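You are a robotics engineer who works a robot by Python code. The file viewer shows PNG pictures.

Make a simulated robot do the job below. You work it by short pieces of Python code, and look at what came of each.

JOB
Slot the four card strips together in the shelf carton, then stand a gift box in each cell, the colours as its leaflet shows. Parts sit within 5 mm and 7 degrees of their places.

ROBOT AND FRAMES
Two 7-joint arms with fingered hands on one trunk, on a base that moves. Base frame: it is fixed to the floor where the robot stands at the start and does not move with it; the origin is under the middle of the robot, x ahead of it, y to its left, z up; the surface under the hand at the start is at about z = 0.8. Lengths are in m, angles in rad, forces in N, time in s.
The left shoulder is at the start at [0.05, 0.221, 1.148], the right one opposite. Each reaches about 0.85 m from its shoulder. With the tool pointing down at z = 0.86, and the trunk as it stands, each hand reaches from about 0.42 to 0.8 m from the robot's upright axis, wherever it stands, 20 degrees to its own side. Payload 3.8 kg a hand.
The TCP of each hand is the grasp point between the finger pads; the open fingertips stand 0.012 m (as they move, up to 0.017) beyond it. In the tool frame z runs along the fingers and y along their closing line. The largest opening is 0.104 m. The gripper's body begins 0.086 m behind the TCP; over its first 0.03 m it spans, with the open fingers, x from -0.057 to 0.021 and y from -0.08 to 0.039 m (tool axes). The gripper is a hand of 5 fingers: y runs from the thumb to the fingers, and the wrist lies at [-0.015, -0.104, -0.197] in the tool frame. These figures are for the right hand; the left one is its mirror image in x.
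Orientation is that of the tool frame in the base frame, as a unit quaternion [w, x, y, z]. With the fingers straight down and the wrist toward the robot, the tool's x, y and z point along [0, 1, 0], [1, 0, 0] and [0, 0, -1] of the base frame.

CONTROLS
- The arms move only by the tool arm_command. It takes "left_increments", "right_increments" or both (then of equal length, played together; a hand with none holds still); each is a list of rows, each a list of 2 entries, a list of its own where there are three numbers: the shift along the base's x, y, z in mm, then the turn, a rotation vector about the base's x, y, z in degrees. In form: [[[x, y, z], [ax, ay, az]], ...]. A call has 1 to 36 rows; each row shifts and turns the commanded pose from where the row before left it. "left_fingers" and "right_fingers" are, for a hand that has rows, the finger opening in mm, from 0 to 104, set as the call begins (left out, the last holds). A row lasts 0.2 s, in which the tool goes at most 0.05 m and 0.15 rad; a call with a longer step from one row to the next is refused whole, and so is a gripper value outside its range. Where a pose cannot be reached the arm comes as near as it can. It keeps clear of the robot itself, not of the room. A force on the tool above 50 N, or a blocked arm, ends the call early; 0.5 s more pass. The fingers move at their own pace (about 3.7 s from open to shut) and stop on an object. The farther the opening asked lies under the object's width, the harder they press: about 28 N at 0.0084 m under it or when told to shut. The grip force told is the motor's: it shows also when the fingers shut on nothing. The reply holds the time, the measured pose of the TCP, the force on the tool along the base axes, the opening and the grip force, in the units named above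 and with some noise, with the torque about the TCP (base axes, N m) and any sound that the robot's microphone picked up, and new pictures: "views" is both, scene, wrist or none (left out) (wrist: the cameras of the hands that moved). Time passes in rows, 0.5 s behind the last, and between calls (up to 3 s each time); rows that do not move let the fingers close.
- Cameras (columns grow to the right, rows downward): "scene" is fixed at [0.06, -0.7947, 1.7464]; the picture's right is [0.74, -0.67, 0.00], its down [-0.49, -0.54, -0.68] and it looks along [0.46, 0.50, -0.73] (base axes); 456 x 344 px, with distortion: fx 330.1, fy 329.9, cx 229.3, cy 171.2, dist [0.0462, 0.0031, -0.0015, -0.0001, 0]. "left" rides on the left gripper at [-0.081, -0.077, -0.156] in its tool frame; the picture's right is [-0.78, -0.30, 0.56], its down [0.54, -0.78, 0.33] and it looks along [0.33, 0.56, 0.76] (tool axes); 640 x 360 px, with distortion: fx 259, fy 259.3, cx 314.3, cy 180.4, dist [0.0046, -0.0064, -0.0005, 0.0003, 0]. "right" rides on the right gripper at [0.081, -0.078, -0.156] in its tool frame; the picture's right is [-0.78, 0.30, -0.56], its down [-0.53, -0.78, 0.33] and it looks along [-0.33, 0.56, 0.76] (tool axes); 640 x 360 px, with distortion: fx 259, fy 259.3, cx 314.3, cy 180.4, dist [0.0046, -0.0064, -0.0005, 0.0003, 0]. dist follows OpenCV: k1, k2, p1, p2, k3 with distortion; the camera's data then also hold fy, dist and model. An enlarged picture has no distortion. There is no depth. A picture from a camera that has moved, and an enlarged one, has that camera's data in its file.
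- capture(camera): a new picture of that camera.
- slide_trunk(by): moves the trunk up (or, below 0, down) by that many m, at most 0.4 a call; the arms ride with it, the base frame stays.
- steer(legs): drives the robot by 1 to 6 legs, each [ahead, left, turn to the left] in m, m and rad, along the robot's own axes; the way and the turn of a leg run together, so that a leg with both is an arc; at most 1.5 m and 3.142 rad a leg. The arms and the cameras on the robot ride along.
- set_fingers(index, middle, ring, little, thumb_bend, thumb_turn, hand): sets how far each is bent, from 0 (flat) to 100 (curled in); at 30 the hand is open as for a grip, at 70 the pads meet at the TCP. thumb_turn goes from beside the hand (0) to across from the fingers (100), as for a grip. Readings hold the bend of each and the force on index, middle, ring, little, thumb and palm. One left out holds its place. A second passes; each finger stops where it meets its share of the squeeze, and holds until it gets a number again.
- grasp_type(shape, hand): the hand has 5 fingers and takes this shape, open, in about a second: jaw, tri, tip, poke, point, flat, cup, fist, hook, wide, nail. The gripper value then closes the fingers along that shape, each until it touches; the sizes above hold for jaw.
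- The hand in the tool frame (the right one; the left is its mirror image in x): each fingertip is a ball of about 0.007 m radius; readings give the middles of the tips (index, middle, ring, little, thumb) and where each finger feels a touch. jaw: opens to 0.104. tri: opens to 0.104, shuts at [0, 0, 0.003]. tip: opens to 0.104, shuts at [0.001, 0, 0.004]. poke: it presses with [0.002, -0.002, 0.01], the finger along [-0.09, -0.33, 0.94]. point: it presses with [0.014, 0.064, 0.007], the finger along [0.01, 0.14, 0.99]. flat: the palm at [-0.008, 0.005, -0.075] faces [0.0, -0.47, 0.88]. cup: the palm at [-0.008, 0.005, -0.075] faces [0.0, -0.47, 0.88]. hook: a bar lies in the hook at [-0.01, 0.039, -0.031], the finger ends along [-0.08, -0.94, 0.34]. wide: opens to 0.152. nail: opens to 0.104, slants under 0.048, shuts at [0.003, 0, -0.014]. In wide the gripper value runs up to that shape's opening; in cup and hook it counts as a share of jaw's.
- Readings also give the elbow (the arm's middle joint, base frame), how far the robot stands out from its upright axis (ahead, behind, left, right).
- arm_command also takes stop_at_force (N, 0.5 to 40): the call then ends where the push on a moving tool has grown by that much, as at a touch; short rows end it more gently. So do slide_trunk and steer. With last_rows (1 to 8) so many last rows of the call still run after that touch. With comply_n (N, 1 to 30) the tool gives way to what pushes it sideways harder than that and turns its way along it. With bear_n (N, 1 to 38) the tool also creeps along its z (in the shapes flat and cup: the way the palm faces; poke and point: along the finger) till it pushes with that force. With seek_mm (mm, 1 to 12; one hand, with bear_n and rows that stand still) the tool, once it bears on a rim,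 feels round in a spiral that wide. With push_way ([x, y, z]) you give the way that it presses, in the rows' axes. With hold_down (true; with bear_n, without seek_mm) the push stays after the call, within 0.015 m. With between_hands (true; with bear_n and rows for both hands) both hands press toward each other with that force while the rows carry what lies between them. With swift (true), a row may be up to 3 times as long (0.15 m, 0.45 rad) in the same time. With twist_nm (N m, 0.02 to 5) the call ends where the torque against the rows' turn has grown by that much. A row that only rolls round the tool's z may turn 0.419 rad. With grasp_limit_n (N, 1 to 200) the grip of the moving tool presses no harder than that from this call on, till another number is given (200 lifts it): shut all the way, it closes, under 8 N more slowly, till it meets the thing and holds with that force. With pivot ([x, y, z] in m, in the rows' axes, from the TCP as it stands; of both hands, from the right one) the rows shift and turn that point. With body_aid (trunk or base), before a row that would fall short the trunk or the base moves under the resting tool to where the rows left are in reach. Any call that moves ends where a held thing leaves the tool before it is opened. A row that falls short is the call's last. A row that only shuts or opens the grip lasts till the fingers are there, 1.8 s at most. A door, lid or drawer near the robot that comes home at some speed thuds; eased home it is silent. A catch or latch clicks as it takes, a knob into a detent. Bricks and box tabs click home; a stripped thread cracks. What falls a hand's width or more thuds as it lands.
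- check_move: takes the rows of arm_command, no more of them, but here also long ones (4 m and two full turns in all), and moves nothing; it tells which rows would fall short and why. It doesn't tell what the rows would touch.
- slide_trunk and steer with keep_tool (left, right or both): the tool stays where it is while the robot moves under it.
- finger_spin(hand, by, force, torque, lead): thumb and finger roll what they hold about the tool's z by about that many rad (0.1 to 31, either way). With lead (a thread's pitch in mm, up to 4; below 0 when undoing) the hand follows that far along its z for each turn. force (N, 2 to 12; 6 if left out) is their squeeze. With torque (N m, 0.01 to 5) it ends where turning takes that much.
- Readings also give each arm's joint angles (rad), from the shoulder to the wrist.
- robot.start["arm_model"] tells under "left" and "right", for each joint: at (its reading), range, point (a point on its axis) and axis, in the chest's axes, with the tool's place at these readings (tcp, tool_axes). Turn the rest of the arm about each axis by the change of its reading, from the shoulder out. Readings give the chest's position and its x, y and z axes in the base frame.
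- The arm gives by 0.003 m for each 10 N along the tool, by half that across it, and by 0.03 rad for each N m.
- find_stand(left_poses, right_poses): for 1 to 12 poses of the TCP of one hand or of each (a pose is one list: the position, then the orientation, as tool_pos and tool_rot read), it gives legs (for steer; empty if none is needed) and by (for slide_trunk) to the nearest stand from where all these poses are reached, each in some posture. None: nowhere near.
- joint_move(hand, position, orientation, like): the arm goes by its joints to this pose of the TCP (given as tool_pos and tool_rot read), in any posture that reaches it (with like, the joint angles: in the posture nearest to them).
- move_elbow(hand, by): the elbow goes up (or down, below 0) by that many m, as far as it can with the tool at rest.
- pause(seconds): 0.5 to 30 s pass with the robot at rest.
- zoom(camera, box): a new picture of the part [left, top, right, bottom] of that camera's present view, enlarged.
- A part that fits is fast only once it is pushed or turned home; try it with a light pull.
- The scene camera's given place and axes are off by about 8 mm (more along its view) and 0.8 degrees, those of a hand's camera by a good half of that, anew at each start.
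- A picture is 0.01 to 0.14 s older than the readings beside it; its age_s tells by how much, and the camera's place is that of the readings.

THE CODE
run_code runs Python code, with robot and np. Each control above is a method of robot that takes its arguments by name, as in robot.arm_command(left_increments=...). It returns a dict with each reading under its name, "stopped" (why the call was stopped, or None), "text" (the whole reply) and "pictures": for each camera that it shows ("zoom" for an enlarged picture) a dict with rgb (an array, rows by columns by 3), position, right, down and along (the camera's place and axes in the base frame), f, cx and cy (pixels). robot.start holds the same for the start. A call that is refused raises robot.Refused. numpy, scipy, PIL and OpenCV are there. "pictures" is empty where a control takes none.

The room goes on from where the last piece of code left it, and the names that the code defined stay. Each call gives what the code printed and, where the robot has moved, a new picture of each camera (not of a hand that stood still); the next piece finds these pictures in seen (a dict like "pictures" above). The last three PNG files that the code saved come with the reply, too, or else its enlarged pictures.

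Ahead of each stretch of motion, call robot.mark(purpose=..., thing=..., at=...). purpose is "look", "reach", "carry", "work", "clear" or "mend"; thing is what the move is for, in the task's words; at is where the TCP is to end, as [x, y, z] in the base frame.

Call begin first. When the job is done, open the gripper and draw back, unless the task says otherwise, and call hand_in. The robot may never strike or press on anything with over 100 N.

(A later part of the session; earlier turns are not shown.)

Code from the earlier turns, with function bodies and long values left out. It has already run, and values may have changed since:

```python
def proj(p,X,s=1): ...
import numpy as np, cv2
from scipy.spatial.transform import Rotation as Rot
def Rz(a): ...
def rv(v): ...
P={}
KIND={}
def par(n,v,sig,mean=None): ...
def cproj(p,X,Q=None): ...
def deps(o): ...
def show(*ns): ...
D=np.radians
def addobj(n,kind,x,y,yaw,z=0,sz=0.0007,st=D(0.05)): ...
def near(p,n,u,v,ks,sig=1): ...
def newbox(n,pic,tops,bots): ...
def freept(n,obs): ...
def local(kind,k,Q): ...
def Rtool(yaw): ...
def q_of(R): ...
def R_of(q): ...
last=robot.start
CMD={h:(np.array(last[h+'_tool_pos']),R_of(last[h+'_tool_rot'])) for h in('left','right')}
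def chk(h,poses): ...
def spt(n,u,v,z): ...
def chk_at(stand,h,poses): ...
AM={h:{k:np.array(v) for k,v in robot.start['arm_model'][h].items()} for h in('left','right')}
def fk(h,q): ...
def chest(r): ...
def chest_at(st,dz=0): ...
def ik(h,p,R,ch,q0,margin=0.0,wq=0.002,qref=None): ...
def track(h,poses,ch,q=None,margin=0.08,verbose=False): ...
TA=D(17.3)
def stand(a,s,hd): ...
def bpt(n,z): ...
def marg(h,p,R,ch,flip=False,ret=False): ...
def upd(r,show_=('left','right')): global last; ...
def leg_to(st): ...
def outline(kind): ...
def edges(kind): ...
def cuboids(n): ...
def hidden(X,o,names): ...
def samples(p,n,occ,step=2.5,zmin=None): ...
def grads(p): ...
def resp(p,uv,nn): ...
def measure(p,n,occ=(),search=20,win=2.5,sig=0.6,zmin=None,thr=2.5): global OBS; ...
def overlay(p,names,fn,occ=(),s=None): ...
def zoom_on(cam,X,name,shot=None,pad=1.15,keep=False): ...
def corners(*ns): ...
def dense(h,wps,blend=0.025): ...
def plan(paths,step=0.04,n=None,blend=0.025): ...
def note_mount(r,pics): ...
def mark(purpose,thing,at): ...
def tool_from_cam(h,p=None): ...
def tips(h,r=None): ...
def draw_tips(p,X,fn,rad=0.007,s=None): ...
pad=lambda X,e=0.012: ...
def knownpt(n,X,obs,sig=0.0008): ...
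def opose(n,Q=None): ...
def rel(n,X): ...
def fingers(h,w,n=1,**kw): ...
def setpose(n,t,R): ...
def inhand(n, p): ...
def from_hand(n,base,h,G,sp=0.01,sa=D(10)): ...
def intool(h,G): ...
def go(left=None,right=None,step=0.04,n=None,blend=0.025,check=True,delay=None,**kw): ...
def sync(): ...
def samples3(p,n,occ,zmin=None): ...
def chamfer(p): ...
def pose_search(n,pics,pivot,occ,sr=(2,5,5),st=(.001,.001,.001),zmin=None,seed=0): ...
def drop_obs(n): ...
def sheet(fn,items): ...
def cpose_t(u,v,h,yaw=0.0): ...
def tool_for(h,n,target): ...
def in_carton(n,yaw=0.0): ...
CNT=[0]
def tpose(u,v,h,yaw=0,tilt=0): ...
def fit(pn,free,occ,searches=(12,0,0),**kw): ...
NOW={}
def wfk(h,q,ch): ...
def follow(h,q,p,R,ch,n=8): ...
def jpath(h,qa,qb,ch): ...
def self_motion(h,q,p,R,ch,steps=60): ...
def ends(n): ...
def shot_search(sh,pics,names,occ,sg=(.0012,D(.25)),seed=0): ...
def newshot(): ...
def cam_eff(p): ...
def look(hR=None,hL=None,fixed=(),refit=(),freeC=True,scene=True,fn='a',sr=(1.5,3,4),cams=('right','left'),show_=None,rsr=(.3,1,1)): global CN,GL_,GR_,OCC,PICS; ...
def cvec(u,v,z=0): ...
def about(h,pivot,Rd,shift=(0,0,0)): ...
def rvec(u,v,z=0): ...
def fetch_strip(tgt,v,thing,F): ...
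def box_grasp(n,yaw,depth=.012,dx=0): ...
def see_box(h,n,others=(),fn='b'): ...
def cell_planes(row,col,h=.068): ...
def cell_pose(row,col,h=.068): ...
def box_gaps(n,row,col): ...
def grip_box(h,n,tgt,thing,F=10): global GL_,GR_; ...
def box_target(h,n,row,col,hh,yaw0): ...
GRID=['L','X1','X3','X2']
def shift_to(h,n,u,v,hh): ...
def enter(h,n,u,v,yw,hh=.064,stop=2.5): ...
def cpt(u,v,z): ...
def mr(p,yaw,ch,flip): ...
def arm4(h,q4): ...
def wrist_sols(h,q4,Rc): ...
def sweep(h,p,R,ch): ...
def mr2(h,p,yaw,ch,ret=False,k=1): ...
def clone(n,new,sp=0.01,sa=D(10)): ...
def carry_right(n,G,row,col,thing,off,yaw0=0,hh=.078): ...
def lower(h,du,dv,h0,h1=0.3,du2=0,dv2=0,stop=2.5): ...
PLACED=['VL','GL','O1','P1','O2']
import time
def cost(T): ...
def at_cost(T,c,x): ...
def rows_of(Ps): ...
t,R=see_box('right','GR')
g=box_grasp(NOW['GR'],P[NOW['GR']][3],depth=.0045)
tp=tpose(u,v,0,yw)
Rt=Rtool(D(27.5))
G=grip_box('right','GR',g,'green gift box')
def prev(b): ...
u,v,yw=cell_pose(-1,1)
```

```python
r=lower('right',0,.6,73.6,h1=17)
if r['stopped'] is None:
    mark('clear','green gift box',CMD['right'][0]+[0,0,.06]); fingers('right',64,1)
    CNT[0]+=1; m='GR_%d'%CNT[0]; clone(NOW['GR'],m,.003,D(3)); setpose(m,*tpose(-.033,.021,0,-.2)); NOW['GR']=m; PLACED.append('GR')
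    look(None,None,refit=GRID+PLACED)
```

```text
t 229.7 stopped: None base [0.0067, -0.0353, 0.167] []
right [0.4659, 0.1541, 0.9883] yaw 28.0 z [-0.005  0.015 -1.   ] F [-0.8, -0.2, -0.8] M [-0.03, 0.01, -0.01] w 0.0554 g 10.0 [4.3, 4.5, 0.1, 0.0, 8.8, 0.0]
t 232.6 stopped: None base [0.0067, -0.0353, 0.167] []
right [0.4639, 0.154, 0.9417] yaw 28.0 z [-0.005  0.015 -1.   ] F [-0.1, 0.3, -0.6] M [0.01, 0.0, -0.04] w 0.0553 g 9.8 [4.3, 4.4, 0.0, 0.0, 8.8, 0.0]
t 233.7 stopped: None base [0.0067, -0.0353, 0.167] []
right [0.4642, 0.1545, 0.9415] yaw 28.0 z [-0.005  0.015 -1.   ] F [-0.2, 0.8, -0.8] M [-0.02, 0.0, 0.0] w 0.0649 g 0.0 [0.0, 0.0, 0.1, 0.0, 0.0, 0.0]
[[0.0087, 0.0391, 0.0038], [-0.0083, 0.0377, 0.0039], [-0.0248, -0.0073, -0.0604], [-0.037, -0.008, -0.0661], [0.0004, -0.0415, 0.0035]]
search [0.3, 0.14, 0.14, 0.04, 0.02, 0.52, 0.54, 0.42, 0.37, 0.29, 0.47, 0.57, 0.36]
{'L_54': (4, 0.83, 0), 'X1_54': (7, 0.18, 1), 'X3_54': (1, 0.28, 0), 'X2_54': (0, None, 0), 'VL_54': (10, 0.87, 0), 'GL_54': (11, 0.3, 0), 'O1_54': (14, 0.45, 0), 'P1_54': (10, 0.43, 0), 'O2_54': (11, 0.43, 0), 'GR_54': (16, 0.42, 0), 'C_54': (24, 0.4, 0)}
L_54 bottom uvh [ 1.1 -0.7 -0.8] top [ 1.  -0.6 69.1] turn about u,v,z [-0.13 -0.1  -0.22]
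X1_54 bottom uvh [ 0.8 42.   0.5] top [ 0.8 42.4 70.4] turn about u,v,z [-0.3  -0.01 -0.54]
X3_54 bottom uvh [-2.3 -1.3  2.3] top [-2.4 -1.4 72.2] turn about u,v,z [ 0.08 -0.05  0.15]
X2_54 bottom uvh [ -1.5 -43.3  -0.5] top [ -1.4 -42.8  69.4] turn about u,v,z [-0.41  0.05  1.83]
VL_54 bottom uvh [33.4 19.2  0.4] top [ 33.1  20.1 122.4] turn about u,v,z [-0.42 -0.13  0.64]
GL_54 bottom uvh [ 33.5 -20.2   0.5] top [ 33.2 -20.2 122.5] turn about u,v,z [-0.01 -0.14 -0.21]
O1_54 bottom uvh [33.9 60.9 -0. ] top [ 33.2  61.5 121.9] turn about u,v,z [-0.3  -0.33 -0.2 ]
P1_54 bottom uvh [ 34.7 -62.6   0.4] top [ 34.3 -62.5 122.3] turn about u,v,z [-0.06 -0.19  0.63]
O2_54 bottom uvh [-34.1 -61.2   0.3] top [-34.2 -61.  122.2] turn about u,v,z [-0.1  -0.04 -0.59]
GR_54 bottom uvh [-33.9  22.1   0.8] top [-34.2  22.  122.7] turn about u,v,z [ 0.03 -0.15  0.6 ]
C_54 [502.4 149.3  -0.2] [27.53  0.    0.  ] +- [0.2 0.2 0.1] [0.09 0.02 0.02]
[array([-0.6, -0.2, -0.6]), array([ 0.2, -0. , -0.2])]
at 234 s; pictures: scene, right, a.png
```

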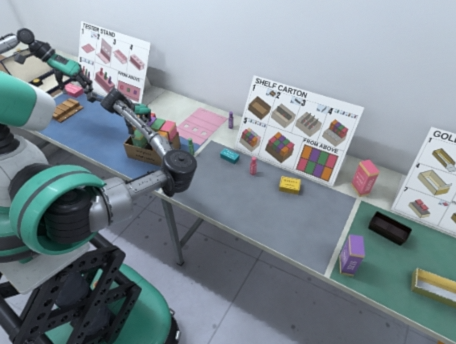

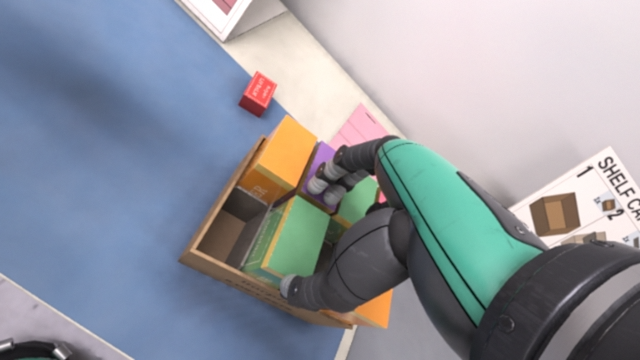

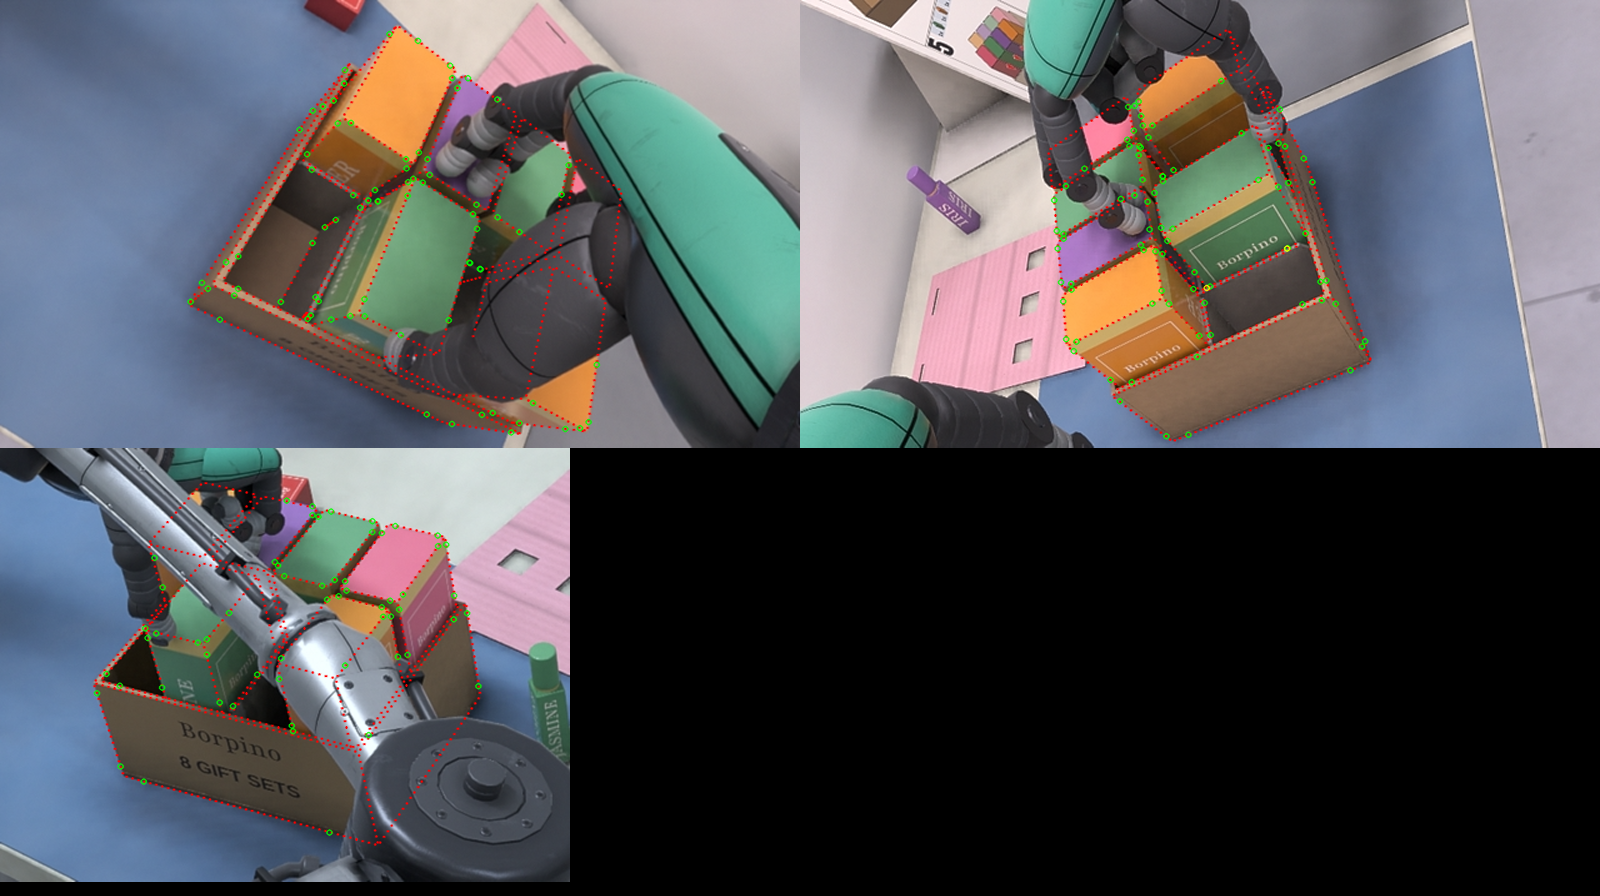

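```python
NOW['X2']='X2_49'; NOW['X3']='X3_49'; NOW['L']='L_51'
c2=tpose(-.033,-.021,0)[0]; c0=tpose(-.033,.063,0)[0]
PO=dict(VRg=(np.r_[P['VR'][:2],.92],36.8),VRup=(np.r_[P['VR'][:2],1.065],36.8),VRp=(np.r_[c2[:2],.94],27.5),VRph=(np.r_[c2[:2],1.065],27.5),P2g=(np.r_[P['P2'][:2],.92],-26.6),P2up=(np.r_[P['P2'][:2]-[.02,0],1.065],-26.6),P2p=(np.r_[c0[:2],.94],117.5),P2ph=(np.r_[c0[:2],1.065],117.5),P2l=(np.r_[P['P2'][:2],.92],63.4),P2pl=(np.r_[c0[:2],1.0],27.5))
print(list(PO))
for a in(.01,.03,.05):
  for s in(-.26,-.29,-.32):
    for hd in(28,33,38):
        st=stand(a,s,hd); print(a,s,hd,[mr2('right',p,D(y),chest_at(st)) for p,y in PO.values()])
print([l for l in last['text'].split('\n') if 'stands out' in l or 'ahead' in l])
```

```text
['VRg', 'VRup', 'VRp', 'VRph', 'P2g', 'P2up', 'P2p', 'P2ph', 'P2l', 'P2pl']
0.01 -0.26 28 [0.53, 0.44, 0.44, 0.43, 0.26, 0.4, 0.26, 0.21, -1, 0.13]
0.01 -0.26 33 [0.51, 0.39, 0.55, 0.54, 0.44, 0.54, 0.42, 0.38, -1, 0.25]
0.01 -0.26 38 [0.43, 0.3, 0.62, 0.61, 0.55, 0.63, 0.58, 0.54, -1, 0.38]
0.01 -0.29 28 [0.55, 0.44, 0.33, 0.31, 0.44, 0.54, 0.09, -0.01, -1, -0.02]
0.01 -0.29 33 [0.52, 0.4, 0.45, 0.44, 0.57, 0.65, 0.29, 0.23, -1, 0.12]
0.01 -0.29 38 [0.42, 0.32, 0.56, 0.53, 0.67, 0.69, 0.45, 0.41, -1, 0.26]
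0.01 -0.32 28 [0.56, 0.42, 0.22, 0.2, 0.55, 0.64, -1, -1, -1, -0.22]
0.01 -0.32 33 [0.5, 0.4, 0.34, 0.32, 0.68, 0.58, 0.1, -0.11, -1, -0.03]
0.01 -0.32 38 [0.42, 0.34, 0.47, 0.45, 0.71, 0.64, 0.31, 0.25, -1, 0.12]
0.03 -0.26 28 [0.51, 0.41, 0.44, 0.43, 0.5, 0.59, 0.3, 0.27, -1, 0.13]
0.03 -0.26 33 [0.49, 0.35, 0.54, 0.52, 0.62, 0.69, 0.45, 0.42, -1, 0.25]
0.03 -0.26 38 [0.39, 0.24, 0.61, 0.6, 0.7, 0.74, 0.6, 0.57, -1, 0.37]
0.03 -0.29 28 [0.53, 0.4, 0.34, 0.32, 0.62, 0.6, 0.16, 0.1, -1, -0.0]
0.03 -0.29 33 [0.47, 0.36, 0.45, 0.44, 0.72, 0.61, 0.33, 0.28, -1, 0.13]
0.03 -0.29 38 [0.4, 0.26, 0.53, 0.52, 0.74, 0.65, 0.48, 0.44, -1, 0.26]
0.03 -0.32 28 [0.55, 0.39, 0.22, 0.21, 0.71, 0.6, -0.06, -1, -1, -0.17]
0.03 -0.32 33 [0.45, 0.36, 0.34, 0.33, 0.68, 0.54, 0.17, 0.1, -1, -0.01]
0.03 -0.32 38 [0.42, 0.28, 0.46, 0.44, 0.68, 0.58, 0.35, 0.3, -1, 0.13]
0.05 -0.26 28 [0.5, 0.38, 0.44, 0.43, 0.67, 0.59, 0.33, 0.3, -1, 0.13]
0.05 -0.26 33 [0.45, 0.31, 0.52, 0.51, 0.72, 0.63, 0.47, 0.44, -1, 0.25]
0.05 -0.26 38 [0.37, 0.23, 0.6, 0.6, 0.76, 0.69, 0.61, 0.58, -1, 0.36]
0.05 -0.29 28 [0.52, 0.37, 0.33, 0.32, 0.67, 0.54, 0.2, 0.16, -1, 0.01]
0.05 -0.29 33 [0.43, 0.32, 0.44, 0.43, 0.66, 0.58, 0.35, 0.32, -1, 0.13]
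0.05 -0.29 38 [0.39, 0.25, 0.52, 0.52, 0.68, 0.62, 0.5, 0.47, -1, 0.25]
0.05 -0.32 28 [0.5, 0.36, 0.22, 0.21, 0.65, 0.51, 0.03, -0.05, -1, -0.15]
0.05 -0.32 33 [0.41, 0.32, 0.34, 0.32, 0.62, 0.5, 0.21, 0.17, -1, -0.01]
0.05 -0.32 38 [0.42, 0.27, 0.45, 0.43, 0.65, 0.54, 0.37, 0.34, -0.05, 0.13]
['stands out: [0.553, 0.337, 0.575, 0.314]']
at 234 s; pictures: none, as the robot has not moved
```

```python
from PIL import Image
z=robot.zoom(camera='scene',box=[0,150,260,344])['pictures']['zoom']; Image.fromarray(z['rgb']).save('z.png'); print(z['rgb'].shape)
def ray(pic,x,y): 
    d=np.array(pic['along'])+np.array(pic['right'])*(x-pic['cx'])/pic['f']+np.array(pic['down'])*(y-pic['cy'])/pic['f']; return np.array(pic['position']),d
print(robot.start['stands out'] if 'stands out' in robot.start else '')
```

```text
(347, 456, 3)
[0.638, 0.316, 0.565, 0.385]
at 234 s; pictures: z.png
```

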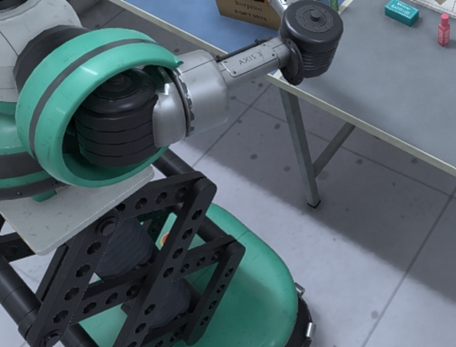

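```python
def hit(x,y,zz):
    o,d=ray(z,x,y); return o+d*(zz-o[2])/d[2]
def as_(X): return np.round([X[0]*np.cos(TA)+X[1]*np.sin(TA),-X[0]*np.sin(TA)+X[1]*np.cos(TA)],3)
for nm,a in dict(foot=(314,205,0),edge=(400,142,.802),base1=(312,330,.1),base2=(290,270,.2),base3=(230,212,.25),knee=(213,185,.7)).items():
    X=hit(*a); print(nm,X.round(3),as_(X),'r',np.linalg.norm(X[:2]-last['robot x, y, heading'][:2]).round(3))
print(as_(last['robot x, y, heading']), stand(.025,-.265,36), leg_to(stand(.025,-.265,36)))
```

```text
foot [0.464 0.061 0.   ] [ 0.461 -0.079] r 0.468
edge [ 0.475 -0.337  0.802] [ 0.353 -0.463] r 0.557
base1 [ 0.225 -0.27   0.1  ] [ 0.134 -0.324] r 0.32
base2 [ 0.26  -0.143  0.2  ] [ 0.206 -0.214] r 0.276
base3 [0.225 0.077 0.25 ] [0.238 0.006] r 0.245
knee [ 0.181 -0.113  0.7  ] [ 0.139 -0.162] r 0.191
[-0.004 -0.036] (np.float64(0.10267336161818323), np.float64(-0.2455772400162967), np.float64(0.6283185307179586)) [0.007115243843960927, -0.23309752662654315, 0.4613185307179586]
at 234 s; pictures: none, as the robot has not moved
```

```python
p,R=CMD['right']; tg=tpose(.0,-.105,0)[0]; tg[2]=1.0
mark('clear','green gift box',tg)
go(right=[(p+[0,0,.05],R),(tg,Rtool(D(22)))],blend=.02,right_fingers=77)
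look(None,None,refit=GRID+PLACED); cell_pose(-1,2); cell_pose(-1,0)
```

```text
t 235.3 stopped: None base [0.0067, -0.0353, 0.167] []
right [0.5501, 0.0567, 0.9993] yaw 22.0 z [-0.002  0.004 -1.   ] F [-0.5, 0.0, 0.5] M [-0.04, 0.02, 0.03] w 0.078 g 0.0 [0.0, 0.0, 0.0, 0.0, 0.0, 0.1]
search [0.22, 0.1, 0.03, 0.12, 0.01, 0.24, 0.05, 0.1, 0.13, 0.07, 0.28, 0.16, 0.14]
{'L_55': (6, 0.26, 0), 'X1_55': (2, 2.21, 0), 'X3_55': (3, 0.52, 1), 'X2_55': (2, 0.26, 0), 'VL_55': (15, 0.43, 1), 'GL_55': (15, 0.3, 0), 'O1_55': (17, 0.4, 0), 'P1_55': (14, 0.38, 1), 'O2_55': (22, 0.59, 1), 'GR_55': (20, 0.56, 0), 'C_55': (24, 0.51, 0)}
L_55 bottom uvh [-0.2  1.   0.3] top [-0.1  1.  70.2] turn about u,v,z [ 0.    0.09 -0.64]
X1_55 bottom uvh [ 1.4 41.1  0.1] top [ 1.4 41.4 70. ] turn about u,v,z [-0.21  0.02 -0.56]
X3_55 bottom uvh [-1.3  0.8  0.4] top [-1.4  0.5 70.3] turn about u,v,z [ 0.26 -0.03  0.73]
X2_55 bottom uvh [  0.8 -41.    0.3] top [  0.8 -40.9  70.2] turn about u,v,z [-0.11 -0.04 -1.04]
VL_55 bottom uvh [34.2 19.8  0.6] top [ 33.5  20.3 122.5] turn about u,v,z [-0.26 -0.37  0.61]
GL_55 bottom uvh [ 33.2 -20.5   0.6] top [ 33.1 -20.1 122.5] turn about u,v,z [-0.18 -0.04  0.09]
O1_55 bottom uvh [33.4 61.4  0.4] top [ 32.9  61.8 122.3] turn about u,v,z [-0.2  -0.24 -0.32]
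P1_55 bottom uvh [ 33.9 -62.7   0.5] top [ 34.  -62.7 122.4] turn about u,v,z [-0.01  0.05  0.99]
O2_55 bottom uvh [-33.4 -61.4   0.5] top [-34.4 -61.2 122.4] turn about u,v,z [-0.12 -0.49 -0.36]
GR_55 bottom uvh [-34.9  21.8   0.5] top [-34.   22.  122.4] turn about u,v,z [-0.12  0.41  0.62]
C_55 [502.3 149.4  -0.2] [27.44  0.   -0.  ] +- [0.2 0.2 0.1] [0.08 0.02 0.02]
[array([-1.3, -0.4,  0.2]), array([ 0.2,  0.4, -0.4])]
cell -1 2 [-33.3 -20.1] -0.19 gaps [1.2 0.4 0.4 1.3]
cell -1 0 [-32.9  62.8] -0.29 gaps [1.7 1.6 1.7 1.6]
at 235 s; pictures: scene, right, a.png
```

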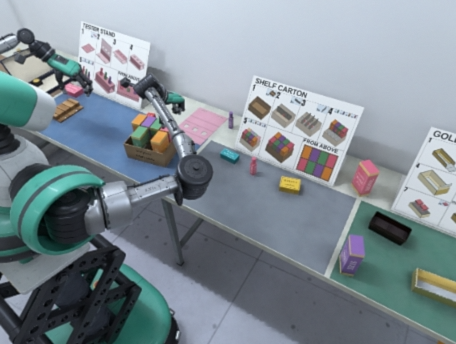

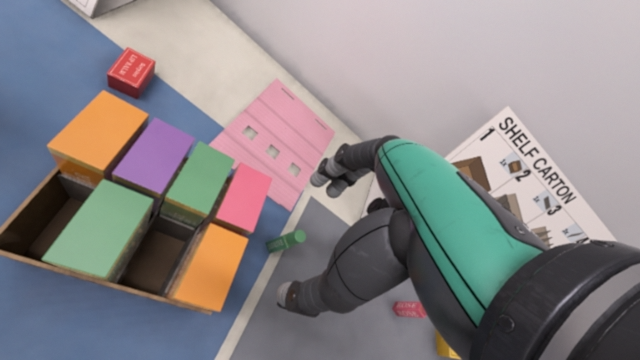

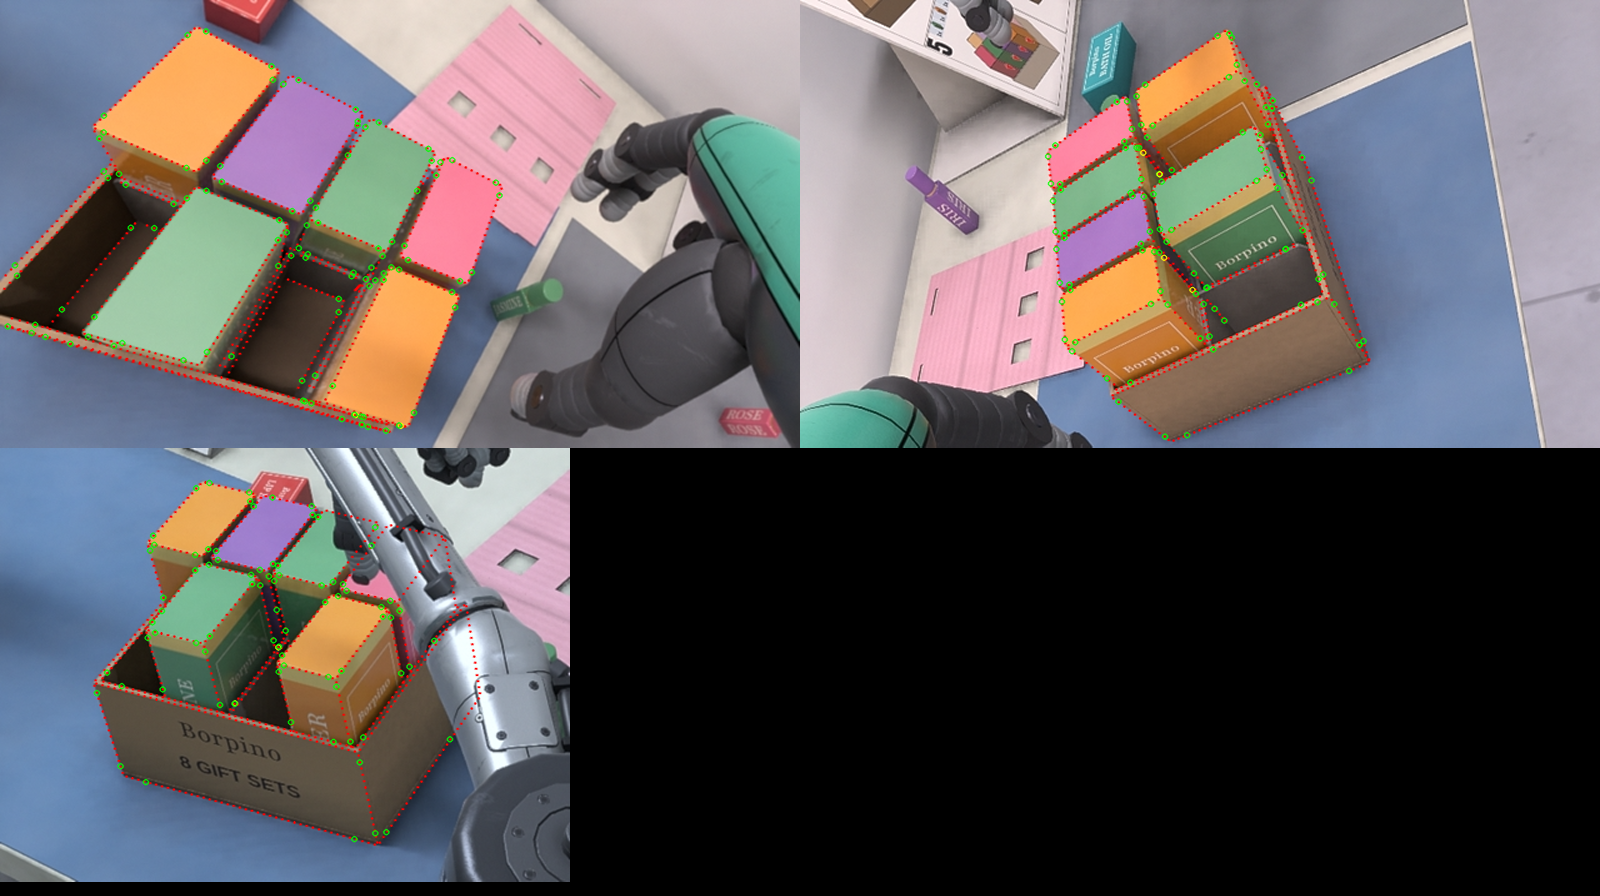

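```python
import cv2
def ortho(cam,shot,ur,vr,h,fn,sc=12,navg=4,gam=.55,lines=()):
    o,Rc=cpose_t(0,0,0); W=lambda u,v: o+np.stack([u,v,np.full_like(u,h)],-1)/1000@Rc.T
    full=robot.capture(camera=cam)['pictures'][cam]; full={k:(np.array(v) if k in('position','right','down','along') else v) for k,v in full.items()}
    q=proj(full,W(np.array([ur[0],ur[0],ur[1],ur[1]],float),np.array([vr[0],vr[1],vr[0],vr[1]],float)))
    Hh,Ww=full['rgb'].shape[:2]; box=[max(0,int(q[:,0].min())-2),max(0,int(q[:,1].min())-2),min(Ww,int(q[:,0].max())+3),min(Hh,int(q[:,1].max())+3)]
    V,U=np.meshgrid(np.arange(vr[1],vr[0],-1/sc),np.arange(ur[1],ur[0],-1/sc)); ims=[]
    for i in range(navg):
        zz=robot.zoom(camera=cam,box=box)['pictures']['zoom']; zz={k:(np.array(v) if k in('position','right','down','along') else v) for k,v in zz.items()}
        zz['shot']=shot; zz['cam']=cam; zz.update(cam_eff(zz)); m=proj(zz,W(U,V)).astype(np.float32)
        ims.append(cv2.remap(np.array(zz['rgb']),m[...,0],m[...,1],cv2.INTER_CUBIC).astype(float))
    im=(255*(np.mean(ims,0)/255)**gam).astype(np.uint8).copy()
    for v in range(int(np.ceil(vr[0])),int(vr[1])+1):
        x=int(round((vr[1]-v)*sc))
        for uu in lines or (ur[1]-1,):
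            y=int(round((ur[1]-uu)*sc)); cv2.line(im,(x,y),(x,y+(14 if v%5==0 else 6)),(255,255,0),1)
            if v%10==0: cv2.putText(im,str(v),(x-12,y+30),0,.45,(255,255,0),1)
    for u in range(int(np.ceil(ur[0])),int(ur[1])+1):
        y=int(round((ur[1]-u)*sc)); x=im.shape[1]//2; cv2.line(im,(x,y),(x+(14 if u%5==0 else 6),y),(0,255,255),1)
        if u%10==0: cv2.putText(im,str(u),(x+18,y+4),0,.45,(0,255,255),1)
    Image.fromarray(im).save(fn+'.png')
ortho('right',PICS[0]['shot'],(-73,8),(-52,10),70,'o',lines=(-10,-58))
```

```text
at 235 s; pictures: o.png
```

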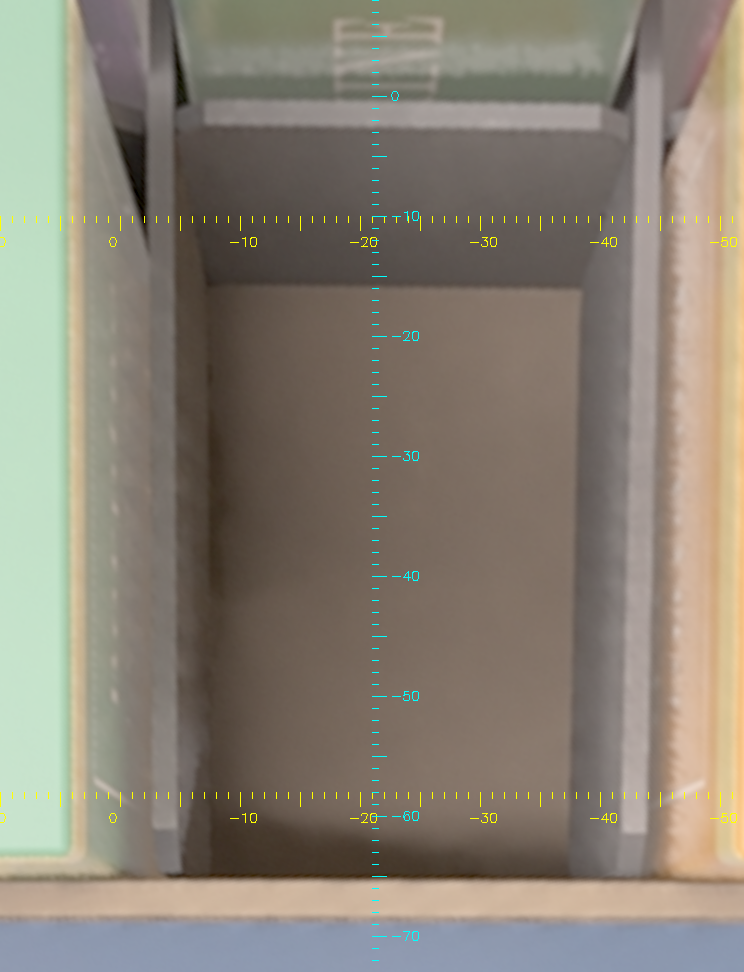

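```python
def ortho(cam,shot,ur,vr,h,fn,sc=12,navg=3,gam=.55,lines=()):
    o,Rc=cpose_t(0,0,0); W=lambda u,v: o+np.stack([u,v,np.full_like(u,h)],-1)/1000@Rc.T
    X4=W(np.array([ur[0],ur[0],ur[1],ur[1]],float),np.array([vr[0],vr[1],vr[0],vr[1]],float))
    V,U=np.meshgrid(np.arange(vr[1],vr[0],-1/sc),np.arange(ur[1],ur[0],-1/sc)); ims=[]
    for i in range(navg):
        zz=zoom_on(cam,X4,'orth',shot,pad=1.05); m=cproj(zz,W(U,V).reshape(-1,3)).reshape(U.shape+(2,)).astype(np.float32)
        ims.append(cv2.remap(np.asarray(zz['rgb']).astype(np.uint8),m[...,0],m[...,1],cv2.INTER_CUBIC).astype(float))
    im=(255*(np.mean(ims,0)/255)**gam).astype(np.uint8).copy()
    for v in range(int(np.ceil(vr[0])),int(vr[1])+1):
        x=int(round((vr[1]-v)*sc))
        for uu in lines or (ur[1]-1,):
            y=int(round((ur[1]-uu)*sc)); cv2.line(im,(x,y),(x,y+(14 if v%5==0 else 6)),(255,255,0),1)
            if v%10==0: cv2.putText(im,str(v),(x-12,y+30),0,.45,(255,255,0),1)
    for u in range(int(np.ceil(ur[0])),int(ur[1])+1):
        y=int(round((ur[1]-u)*sc)); x=im.shape[1]//2; cv2.line(im,(x,y),(x+(14 if u%5==0 else 6),y),(0,255,255),1)
        if u%10==0: cv2.putText(im,str(u),(x+18,y+4),0,.45,(0,255,255),1)
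    Image.fromarray(im).save(fn+'.png')
ortho('right',PICS[0]['shot'],(-73,8),(-52,10),70,'o',lines=(-10,-58))
```

```text
at 235 s; pictures: o.png
```

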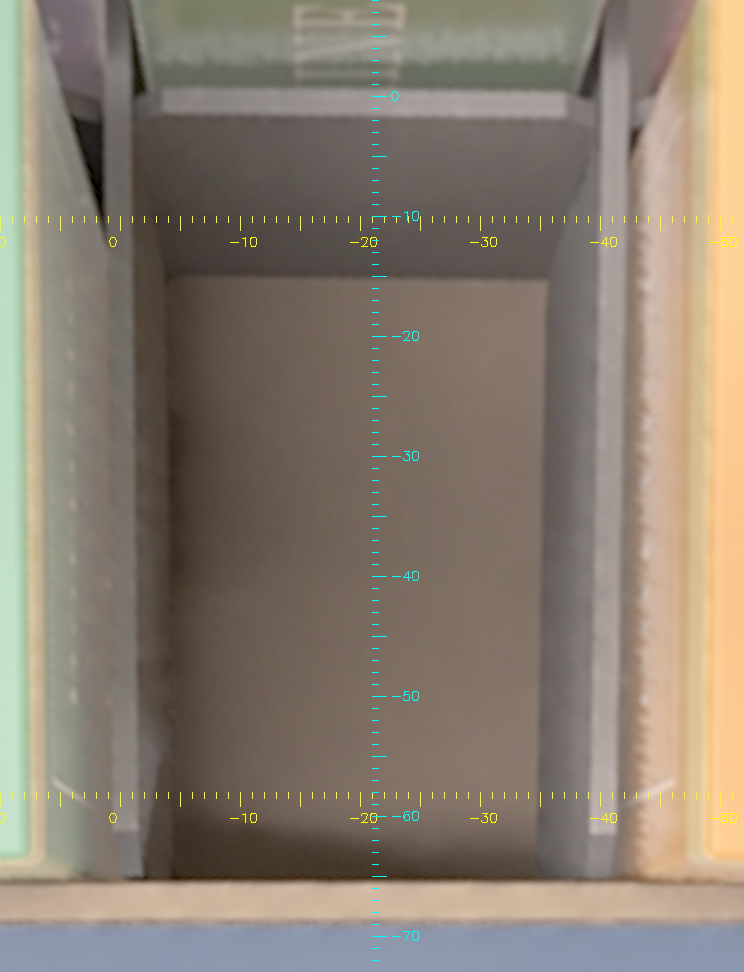

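```python
def set_strip(b,u,v,yaw):
    t0,R0=opose(NOW[b]); o,Rc=cpose_t(0,0,0); l=(t0-o)@Rc; Rl=Rc.T@R0; y0=np.arctan2(Rl[1,0],Rl[0,0]); k=round(y0/(np.pi/2))*np.pi/2
    setpose(NOW[b],o+Rc@np.array([u/1000,v/1000,l[2]]),Rc@Rz(k+D(yaw))); in_carton(NOW[b],-np.pi/2 if KIND[NOW[b]]=='cross' else 0)
set_strip('X3',0,0,.45); set_strip('X2',0,-41.1,-.95); set_strip('L',-.3,.3,-.65); set_strip('X1',.7,42.1,-.55)
mark('reach','purple gift box',box_grasp('VR',P['VR'][3],depth=.005)[0])
r=upd(robot.steer(legs=[leg_to(stand(.025,-.265,36))])); sync(); print(CMD['right'][0],CMD['left'][0],r['right_joint angles'])
```

```text
X3_55 bottom uvh [0.  0.  0.4] top [ 0.   0.  70.3] turn about u,v,z [0.   0.   0.45]
X2_55 bottom uvh [  0.  -41.1   0.3] top [  0.  -41.1  70.2] turn about u,v,z [ 0.    0.   -0.95]
L_55 bottom uvh [-0.3  0.3  0.3] top [-0.3  0.3 70.2] turn about u,v,z [ 0.    0.   -0.65]
X1_55 bottom uvh [ 0.7 42.1  0.1] top [ 0.7 42.1 70. ] turn about u,v,z [ 0.    0.   -0.55]
t 237.5 stopped: None base [0.1072, -0.2508, 0.634] []
left [0.2347, 0.2882, 1.0309] yaw -21.2 z [-0.001 -0.003 -1.   ] F [0.5, 1.2, -0.2] M [-0.01, 0.0, -0.01] w 0.0705 g 0.0 [0.1, 0.0, 0.0, 0.0, 0.1, 0.0]
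right [0.5492, 0.0756, 1.0] yaw 48.5 z [-0.001 -0.002 -1.   ] F [0.0, 0.1, -0.4] M [0.0, -0.02, -0.01] w 0.078 g 0.1 [0.0, 0.0, 0.0, 0.1, 0.0, 0.0]
[0.5496 0.0757 0.9988] [0.2343 0.2882 1.0309] [1.501, 0.449, -1.197, 1.747, 0.887, -1.513, 0.955]
at 238 s; pictures: scene, right, left
```

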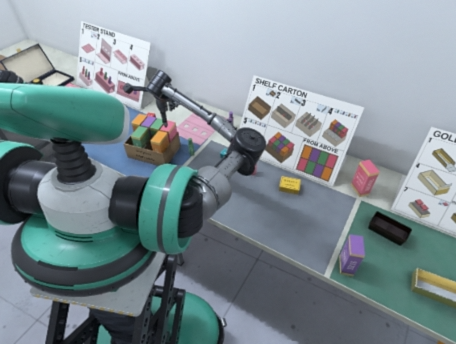

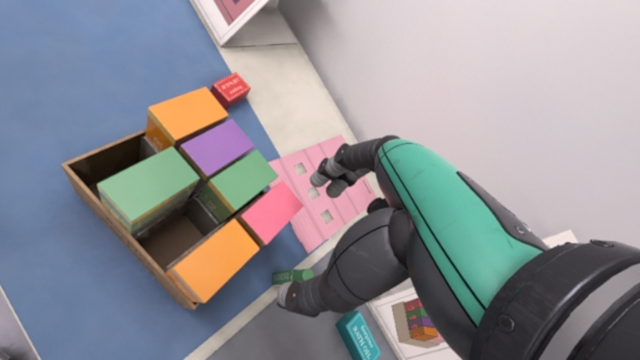

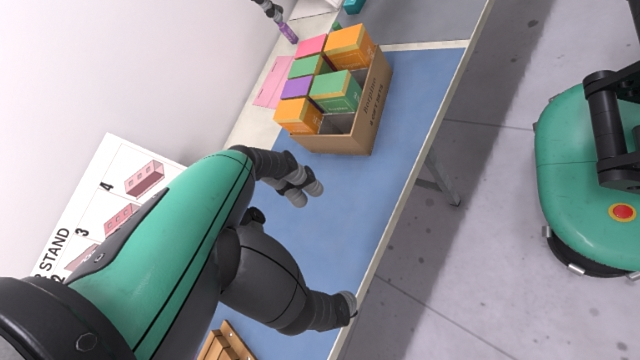

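```python
g=box_grasp('VR',P['VR'][3],depth=.005); g2=box_grasp('P2',P['P2'][3]-np.pi/2,depth=.005); Rt=Rtool(D(27.5))
trip=[(g[0]+[0,0,.065],g[1]),g,(g[0]+[0,0,.145],g[1]),(np.r_[c2[:2],1.065],Rt),(np.r_[c2[:2],.94],Rt)]
r=chk('right',trip); print(r['text']); print({k:v for k,v in r.items() if k not in('text','pictures')})
trip2=trip+[(np.r_[c2[:2],1.0],Rt),(g2[0]+[0,0,.06],g2[1]),g2,(g2[0]+[0,0,.145],g2[1]),(np.r_[.62,-.15,1.065],Rtool(D(50))),(np.r_[c0[:2],1.065],Rtool(D(117.5))),(np.r_[c0[:2],.94],Rtool(D(117.5)))]
print(chk('right',trip2)['text'])
for zz in(.92,1.065): print(mr2('right',np.r_[g[0][:2],zz],P['VR'][3],chest(last),True))
```

```text
right hand would fall short: row 4 (row 4: joint 4 at its end (1 is at the shoulder); short by 0.463 m and 0.105 rad; another posture of the arm reaches the last pose; with body_aid the robot looks for a place from which the rows are in reach)
right fingertips at the last pose, as now bent (base frame): [[0.517, 0.145, 0.937], [0.525, 0.13, 0.937], [0.487, 0.091, 0.996], [0.491, 0.08, 1.003], [0.44, 0.095, 0.938]]
{'stopped': None, 'right hand would fall short': 'row 4 (row 4: joint 4 at its end (1 is at the shoulder); short by 0.463 m and 0.105 rad; another posture of the arm reaches the last pose; with body_aid the robot looks for a place from which the rows are in reach)', 'right fingertips at the last pose, as now bent (base frame)': [[0.517, 0.145, 0.937], [0.525, 0.13, 0.937], [0.487, 0.091, 0.996], [0.491, 0.08, 1.003], [0.44, 0.095, 0.938]]}
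right hand would fall short: row 4 (row 4: joint 4 at its end (1 is at the shoulder); short by 0.463 m and 0.105 rad; another posture of the arm reaches the last pose; with body_aid the robot looks for a place from which the rows are in reach)
right fingertips at the last pose, as now bent (base frame): [[0.414, 0.226, 0.937], [0.429, 0.234, 0.937], [0.468, 0.196, 0.996], [0.479, 0.201, 1.003], [0.464, 0.149, 0.938]]
(0.43, array([-0.72,  0.69,  1.45,  1.68,  1.52, -1.49, -0.78]), array([ 0.27, -0.66,  1.01]))
(0.31, array([ 2.45,  0.5 ,  1.4 ,  1.61, -1.66, -1.7 , -2.14]), array([ 0.52, -0.43,  1.32]))
at 238 s; pictures: scene
```

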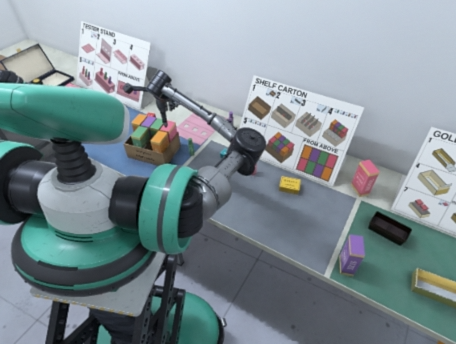

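```python
import itertools
print(last['right_elbow'],wfk('right',np.array(last['right_joint angles']),chest(last))[2][1])
def ok(poses):
    t=chk('right',poses)['text']; return 'OK' if 'every row is in reach' in t else t.split('\n')[0][28:130]
Rg=g[1]; t0=time.time()
OUT={'str':[], 'wide':[(np.r_[.76,-.4,.985],Rg)], 'widelow':[(np.r_[.74,-.35,.955],Rg)], 'hi':[(np.r_[.62,-.4,1.12],Rg)],'low':[(np.r_[.58,-.3,.93],Rg)]}
BACK={'str':[], 'wide':[(np.r_[.76,-.4,1.065],Rg)], 'near':[(np.r_[.6,-.4,1.065],Rg)], 'hi':[(np.r_[.64,-.4,1.15],Rg)], 'low':[(np.r_[.64,-.4,.96],Rg)]}
for (a,o),(b,k) in itertools.product(OUT.items(),BACK.items()):
    lift=.04 if b=='low' else .145
    print(a,b,ok(o+[(g[0]+[0,0,.05],Rg),g,(g[0]+[0,0,lift],Rg)]+k+[(np.r_[c2[:2],1.065],Rt),(np.r_[c2[:2],.94],Rt)]),round(time.time()-t0))
```

```text
[0.5572, -0.3181, 1.1052] [ 0.277  -0.3989  1.1491]
str str  row 4 (row 4: joint 4 at its end (1 is at the shoulder); short by 0.463 m and 0.105 rad; another post 2
str wide OK 3
str near OK 3
str hi OK 5
str low OK 6
wide str  row 5 (row 5: joint 4 at its end (1 is at the shoulder); short by 0.463 m and 0.105 rad; another post 8
wide wide OK 8
wide near OK 9
wide hi OK 11
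wide low OK 12
widelow str  row 5 (row 5: joint 4 at its end (1 is at the shoulder); short by 0.463 m and 0.105 rad; another post 14
widelow wide OK 14
widelow near OK 15
widelow hi OK 17
widelow low OK 18
hi str  row 5 (row 5: joint 4 at its end (1 is at the shoulder); short by 0.463 m and 0.105 rad; another post 20
hi wide OK 20
hi near OK 21
hi hi OK 21
hi low OK 21
low str  row 1, 2, 5 (row 1: joint 4 at its end (1 is at the shoulder); short by 0.09 m and 0.035 rad; another 24
low wide  row 1, 2 (row 1: joint 4 at its end (1 is at the shoulder); short by 0.09 m and 0.035 rad; another po 25
low near  row 1, 2 (row 1: joint 4 at its end (1 is at the shoulder); short by 0.09 m and 0.035 rad; another po 27
low hi  row 1, 2 (row 1: joint 4 at its end (1 is at the shoulder); short by 0.09 m and 0.035 rad; another po 30
low low  row 1, 2 (row 1: joint 4 at its end (1 is at the shoulder); short by 0.09 m and 0.035 rad; another po 31
at 238 s; pictures: scene
```

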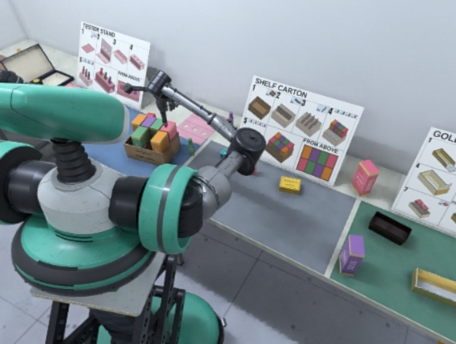

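```python
via=np.r_[.72,-.36]
print(ok([(np.r_[via,.995],Rtool(D(41))),(g[0]+[0,0,.06],Rg),g,(g[0]+[0,0,.145],Rg),(np.r_[via,1.065],Rtool(D(33))),(np.r_[c2[:2],1.065],Rt),(np.r_[c2[:2],.94],Rt)]))
mark('reach','purple gift box',g[0])
r=go(right=[(np.r_[via,.995],Rtool(D(41))),(g[0]+[.003,.012,.06],Rg),(g[0]+[0,0,.033],Rg)],blend=.05,right_fingers=77); print(r['right_joint angles'],r['right_elbow'])
t,R=see_box('right','VR')
```

```text
OK
t 242.5 stopped: None base [0.107, -0.2504, 0.634] []
right [0.6459, -0.6727, 0.9523] yaw 37.2 z [ 0.002 -0.005 -1.   ] F [0.0, 0.0, 0.4] M [0.03, -0.03, -0.03] w 0.0781 g 0.0 [0.0, 0.0, 0.0, 0.0, 0.1, 0.1]
[1.585, 2.4, -1.559, 1.684, 2.138, -1.035, -0.888] [0.2492, -0.6887, 1.1736]
0.12
{'VR_56': (9, 0.41, 0)}
VR [ 647.5 -674.7    0.3] [36.82  0.    0.  ] +- [1.1 1.3 0.6] [0.31 0.05 0.05]
VR_56 [ 646.8 -675.3    0.2] [36.61  0.01  0.  ] +- [0.7 0.7 0.4] [0.18 0.03 0.03]
shot117 [ 0.3 -0.4 -0.1] [ 0.02  0.08 -0.05] +- [0.6 0.7 0.6] [0.08 0.08 0.1 ]
tcp in box [  2.    2.9 150.5] cmd [  1.4   0.  149.7]
at 243 s; pictures: scene, right, b.png
```

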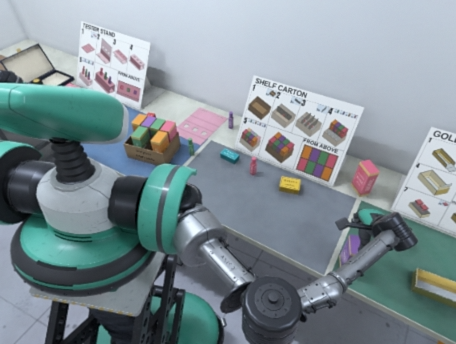

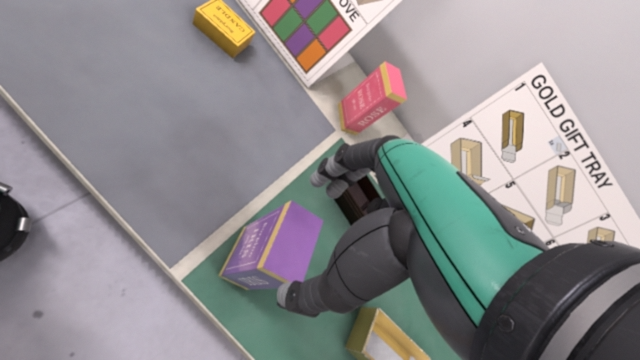

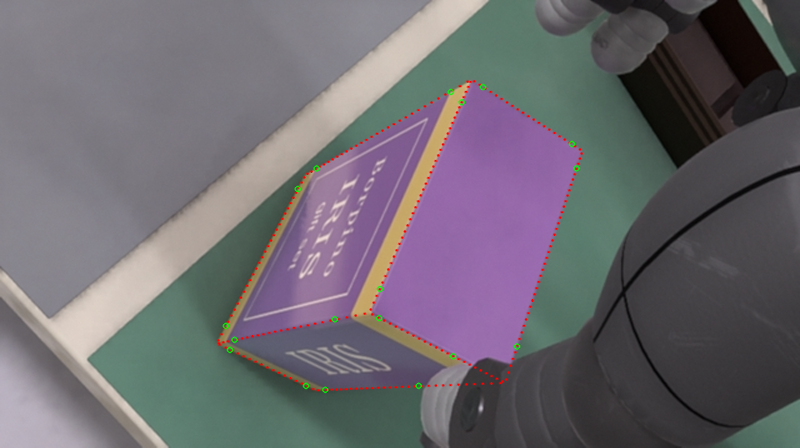

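```python
CMD['right']=(t,R)
sh=newshot(); CNT[0]+=1; m='P2_%d'%CNT[0]; KIND[m]='box'; par(m,P['P2'].copy(),[.0015,.0015,.0004,D(.6),D(.03),D(.03)])
a=zoom_on('right',corners(m),'p2far',sh,pad=1.6); fit([(a,[m])],[m,sh],[m],(6,0,0)); show('P2',m); P2FAR=m; sheet('c',[(a,[m])])
g=box_grasp(NOW['VR'],P[NOW['VR']][3],depth=.0045); Rg=g[1]
res=ok([g,(g[0]+[0,0,.145],Rg),(np.r_[via,1.065],Rtool(D(33))),(np.r_[c2[:2],1.065],Rt),(np.r_[c2[:2],.94],Rt)]); print(res); assert res=='OK'
G=grip_box('right','VR',g,'purple gift box')
from_hand('tmp','VR','right',G); tL=tool_for('right','tmp',tpose(-.0345,-.0202,.130,-.2)); p,R=CMD['right']; zt=p[2]+.147
mark('carry','purple gift box',tL[0]-[0,0,.113]); w=Rot.from_matrix(tL[1]@R.T).as_rotvec()
r=go(right=[(p+[0,0,.05],R),(np.r_[via,zt],rv(.45*w)@R),(np.r_[(tL[0]+cvec(0,-25))[:2],zt+.003],tL[1]),tL],blend=.04); print(r['right_joint angles'])
look('VR',None,fixed=GRID,refit=PLACED,sr=(2,2,3))
```

```text
{'P2_57': (8, 0.44, 0)}
P2 [ 940.4 -535.2   -0.7] [63.42 -0.01 -0.02] +- [0.4 0.2 0.4] [0.16 0.04 0.04]
P2_57 [ 939.8 -535.8   -0.8] [63.32 -0.01 -0.02] +- [1.1 1.  0.4] [0.35 0.03 0.03]
OK
t 243.8 stopped: None base [0.107, -0.2504, 0.634] []
right [0.6467, -0.6777, 0.9206] yaw 36.5 z [ 0.001 -0.003 -1.   ] F [0.6, -0.1, -0.3] M [0.0, -0.04, 0.0] w 0.0781 g 0.1 [0.0, 0.0, 0.0, 0.0, 0.0, 0.0]
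t 245.5 stopped: None base [0.107, -0.2504, 0.634] []
right [0.6468, -0.6775, 0.9206] yaw 36.5 z [-0.    -0.004 -1.   ] F [-1.1, 0.1, 0.1] M [0.0, 0.02, -0.02] w 0.0567 g 10.5 [4.4, 4.8, 0.0, 0.0, 9.4, 0.1]
[[0.0091, 0.0339, 0.0037], [-0.0073, 0.0357, 0.0039], [-0.0249, -0.0065, -0.0597], [-0.0361, -0.0084, -0.0662], [0.0, -0.0367, 0.0037]]
(array([   0.9,    1. , -117.3]), array([ 0.23, -0.27,  0.05]))
t 251.2 stopped: None base [0.107, -0.2505, 0.634] []
right [0.4814, 0.1139, 1.0517] yaw 26.9 z [ 0.  0. -1.] F [-0.3, 0.5, -1.0] M [0.0, -0.01, 0.0] w 0.0555 g 9.7 [4.4, 4.9, 0.1, 0.0, 9.1, 0.0]
[1.794, 0.166, -1.372, 1.588, 1.0, -1.759, 1.468]
search [0.19, 0.07, 0.06, 0.27, 0.11, 0.1, 0.1, 0.08, 0.16, 0.09]
{'VR_58': (36, 0.71, 0), 'L_55': (12, 0.29, 1), 'X1_55': (8, 0.77, 0), 'X3_55': (0, None, 0), 'X2_55': (8, 0.62, 1), 'VL_58': (14, 0.37, 1), 'GL_58': (18, 0.38, 0), 'O1_58': (21, 0.53, 0), 'P1_58': (13, 0.35, 0), 'O2_58': (23, 0.49, 0), 'GR_58': (26, 0.57, 1), 'C_58': (30, 0.48, 0)}
right in hand (array([  -0.1,    0.4, -117.7]), array([ 0.7 , -0.6 , -0.19]))
VR_58 bottom uvh [-34.5 -21.9 130.2] top [-35.8 -23.3 252.1] turn about u,v,z [ 0.69 -0.61 -0.64]
VL_58 bottom uvh [34.6 19.9  0.7] top [ 33.5  20.1 122.6] turn about u,v,z [-0.1  -0.49  1.  ]
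GL_58 bottom uvh [ 33.2 -20.5   0.7] top [ 33.4 -20.3 122.6] turn about u,v,z [-0.08  0.1  -0.15]
O1_58 bottom uvh [34.2 61.4  0.9] top [ 32.9  61.8 122.8] turn about u,v,z [-0.18 -0.65 -0.27]
P1_58 bottom uvh [ 34.5 -62.8   0.3] top [ 34.4 -62.7 122.2] turn about u,v,z [-0.05 -0.02  0.79]
O2_58 bottom uvh [-33.6 -61.4   0.6] top [-34.  -61.3 122.6] turn about u,v,z [-0.04 -0.23 -0.99]
GR_58 bottom uvh [-33.4  21.7   0.5] top [-33.9  21.7 122.4] turn about u,v,z [-0.04 -0.23  0.6 ]
C_58 [502.  149.3  -0.2] [27.49 -0.    0.01] +- [0.1 0.1 0.1] [0.08 0.02 0.02]
[array([-0. ,  0.1, -0.3]), array([-0.8,  0.9,  0. ])]
at 251 s; pictures: scene, right, c.png, a.png
```

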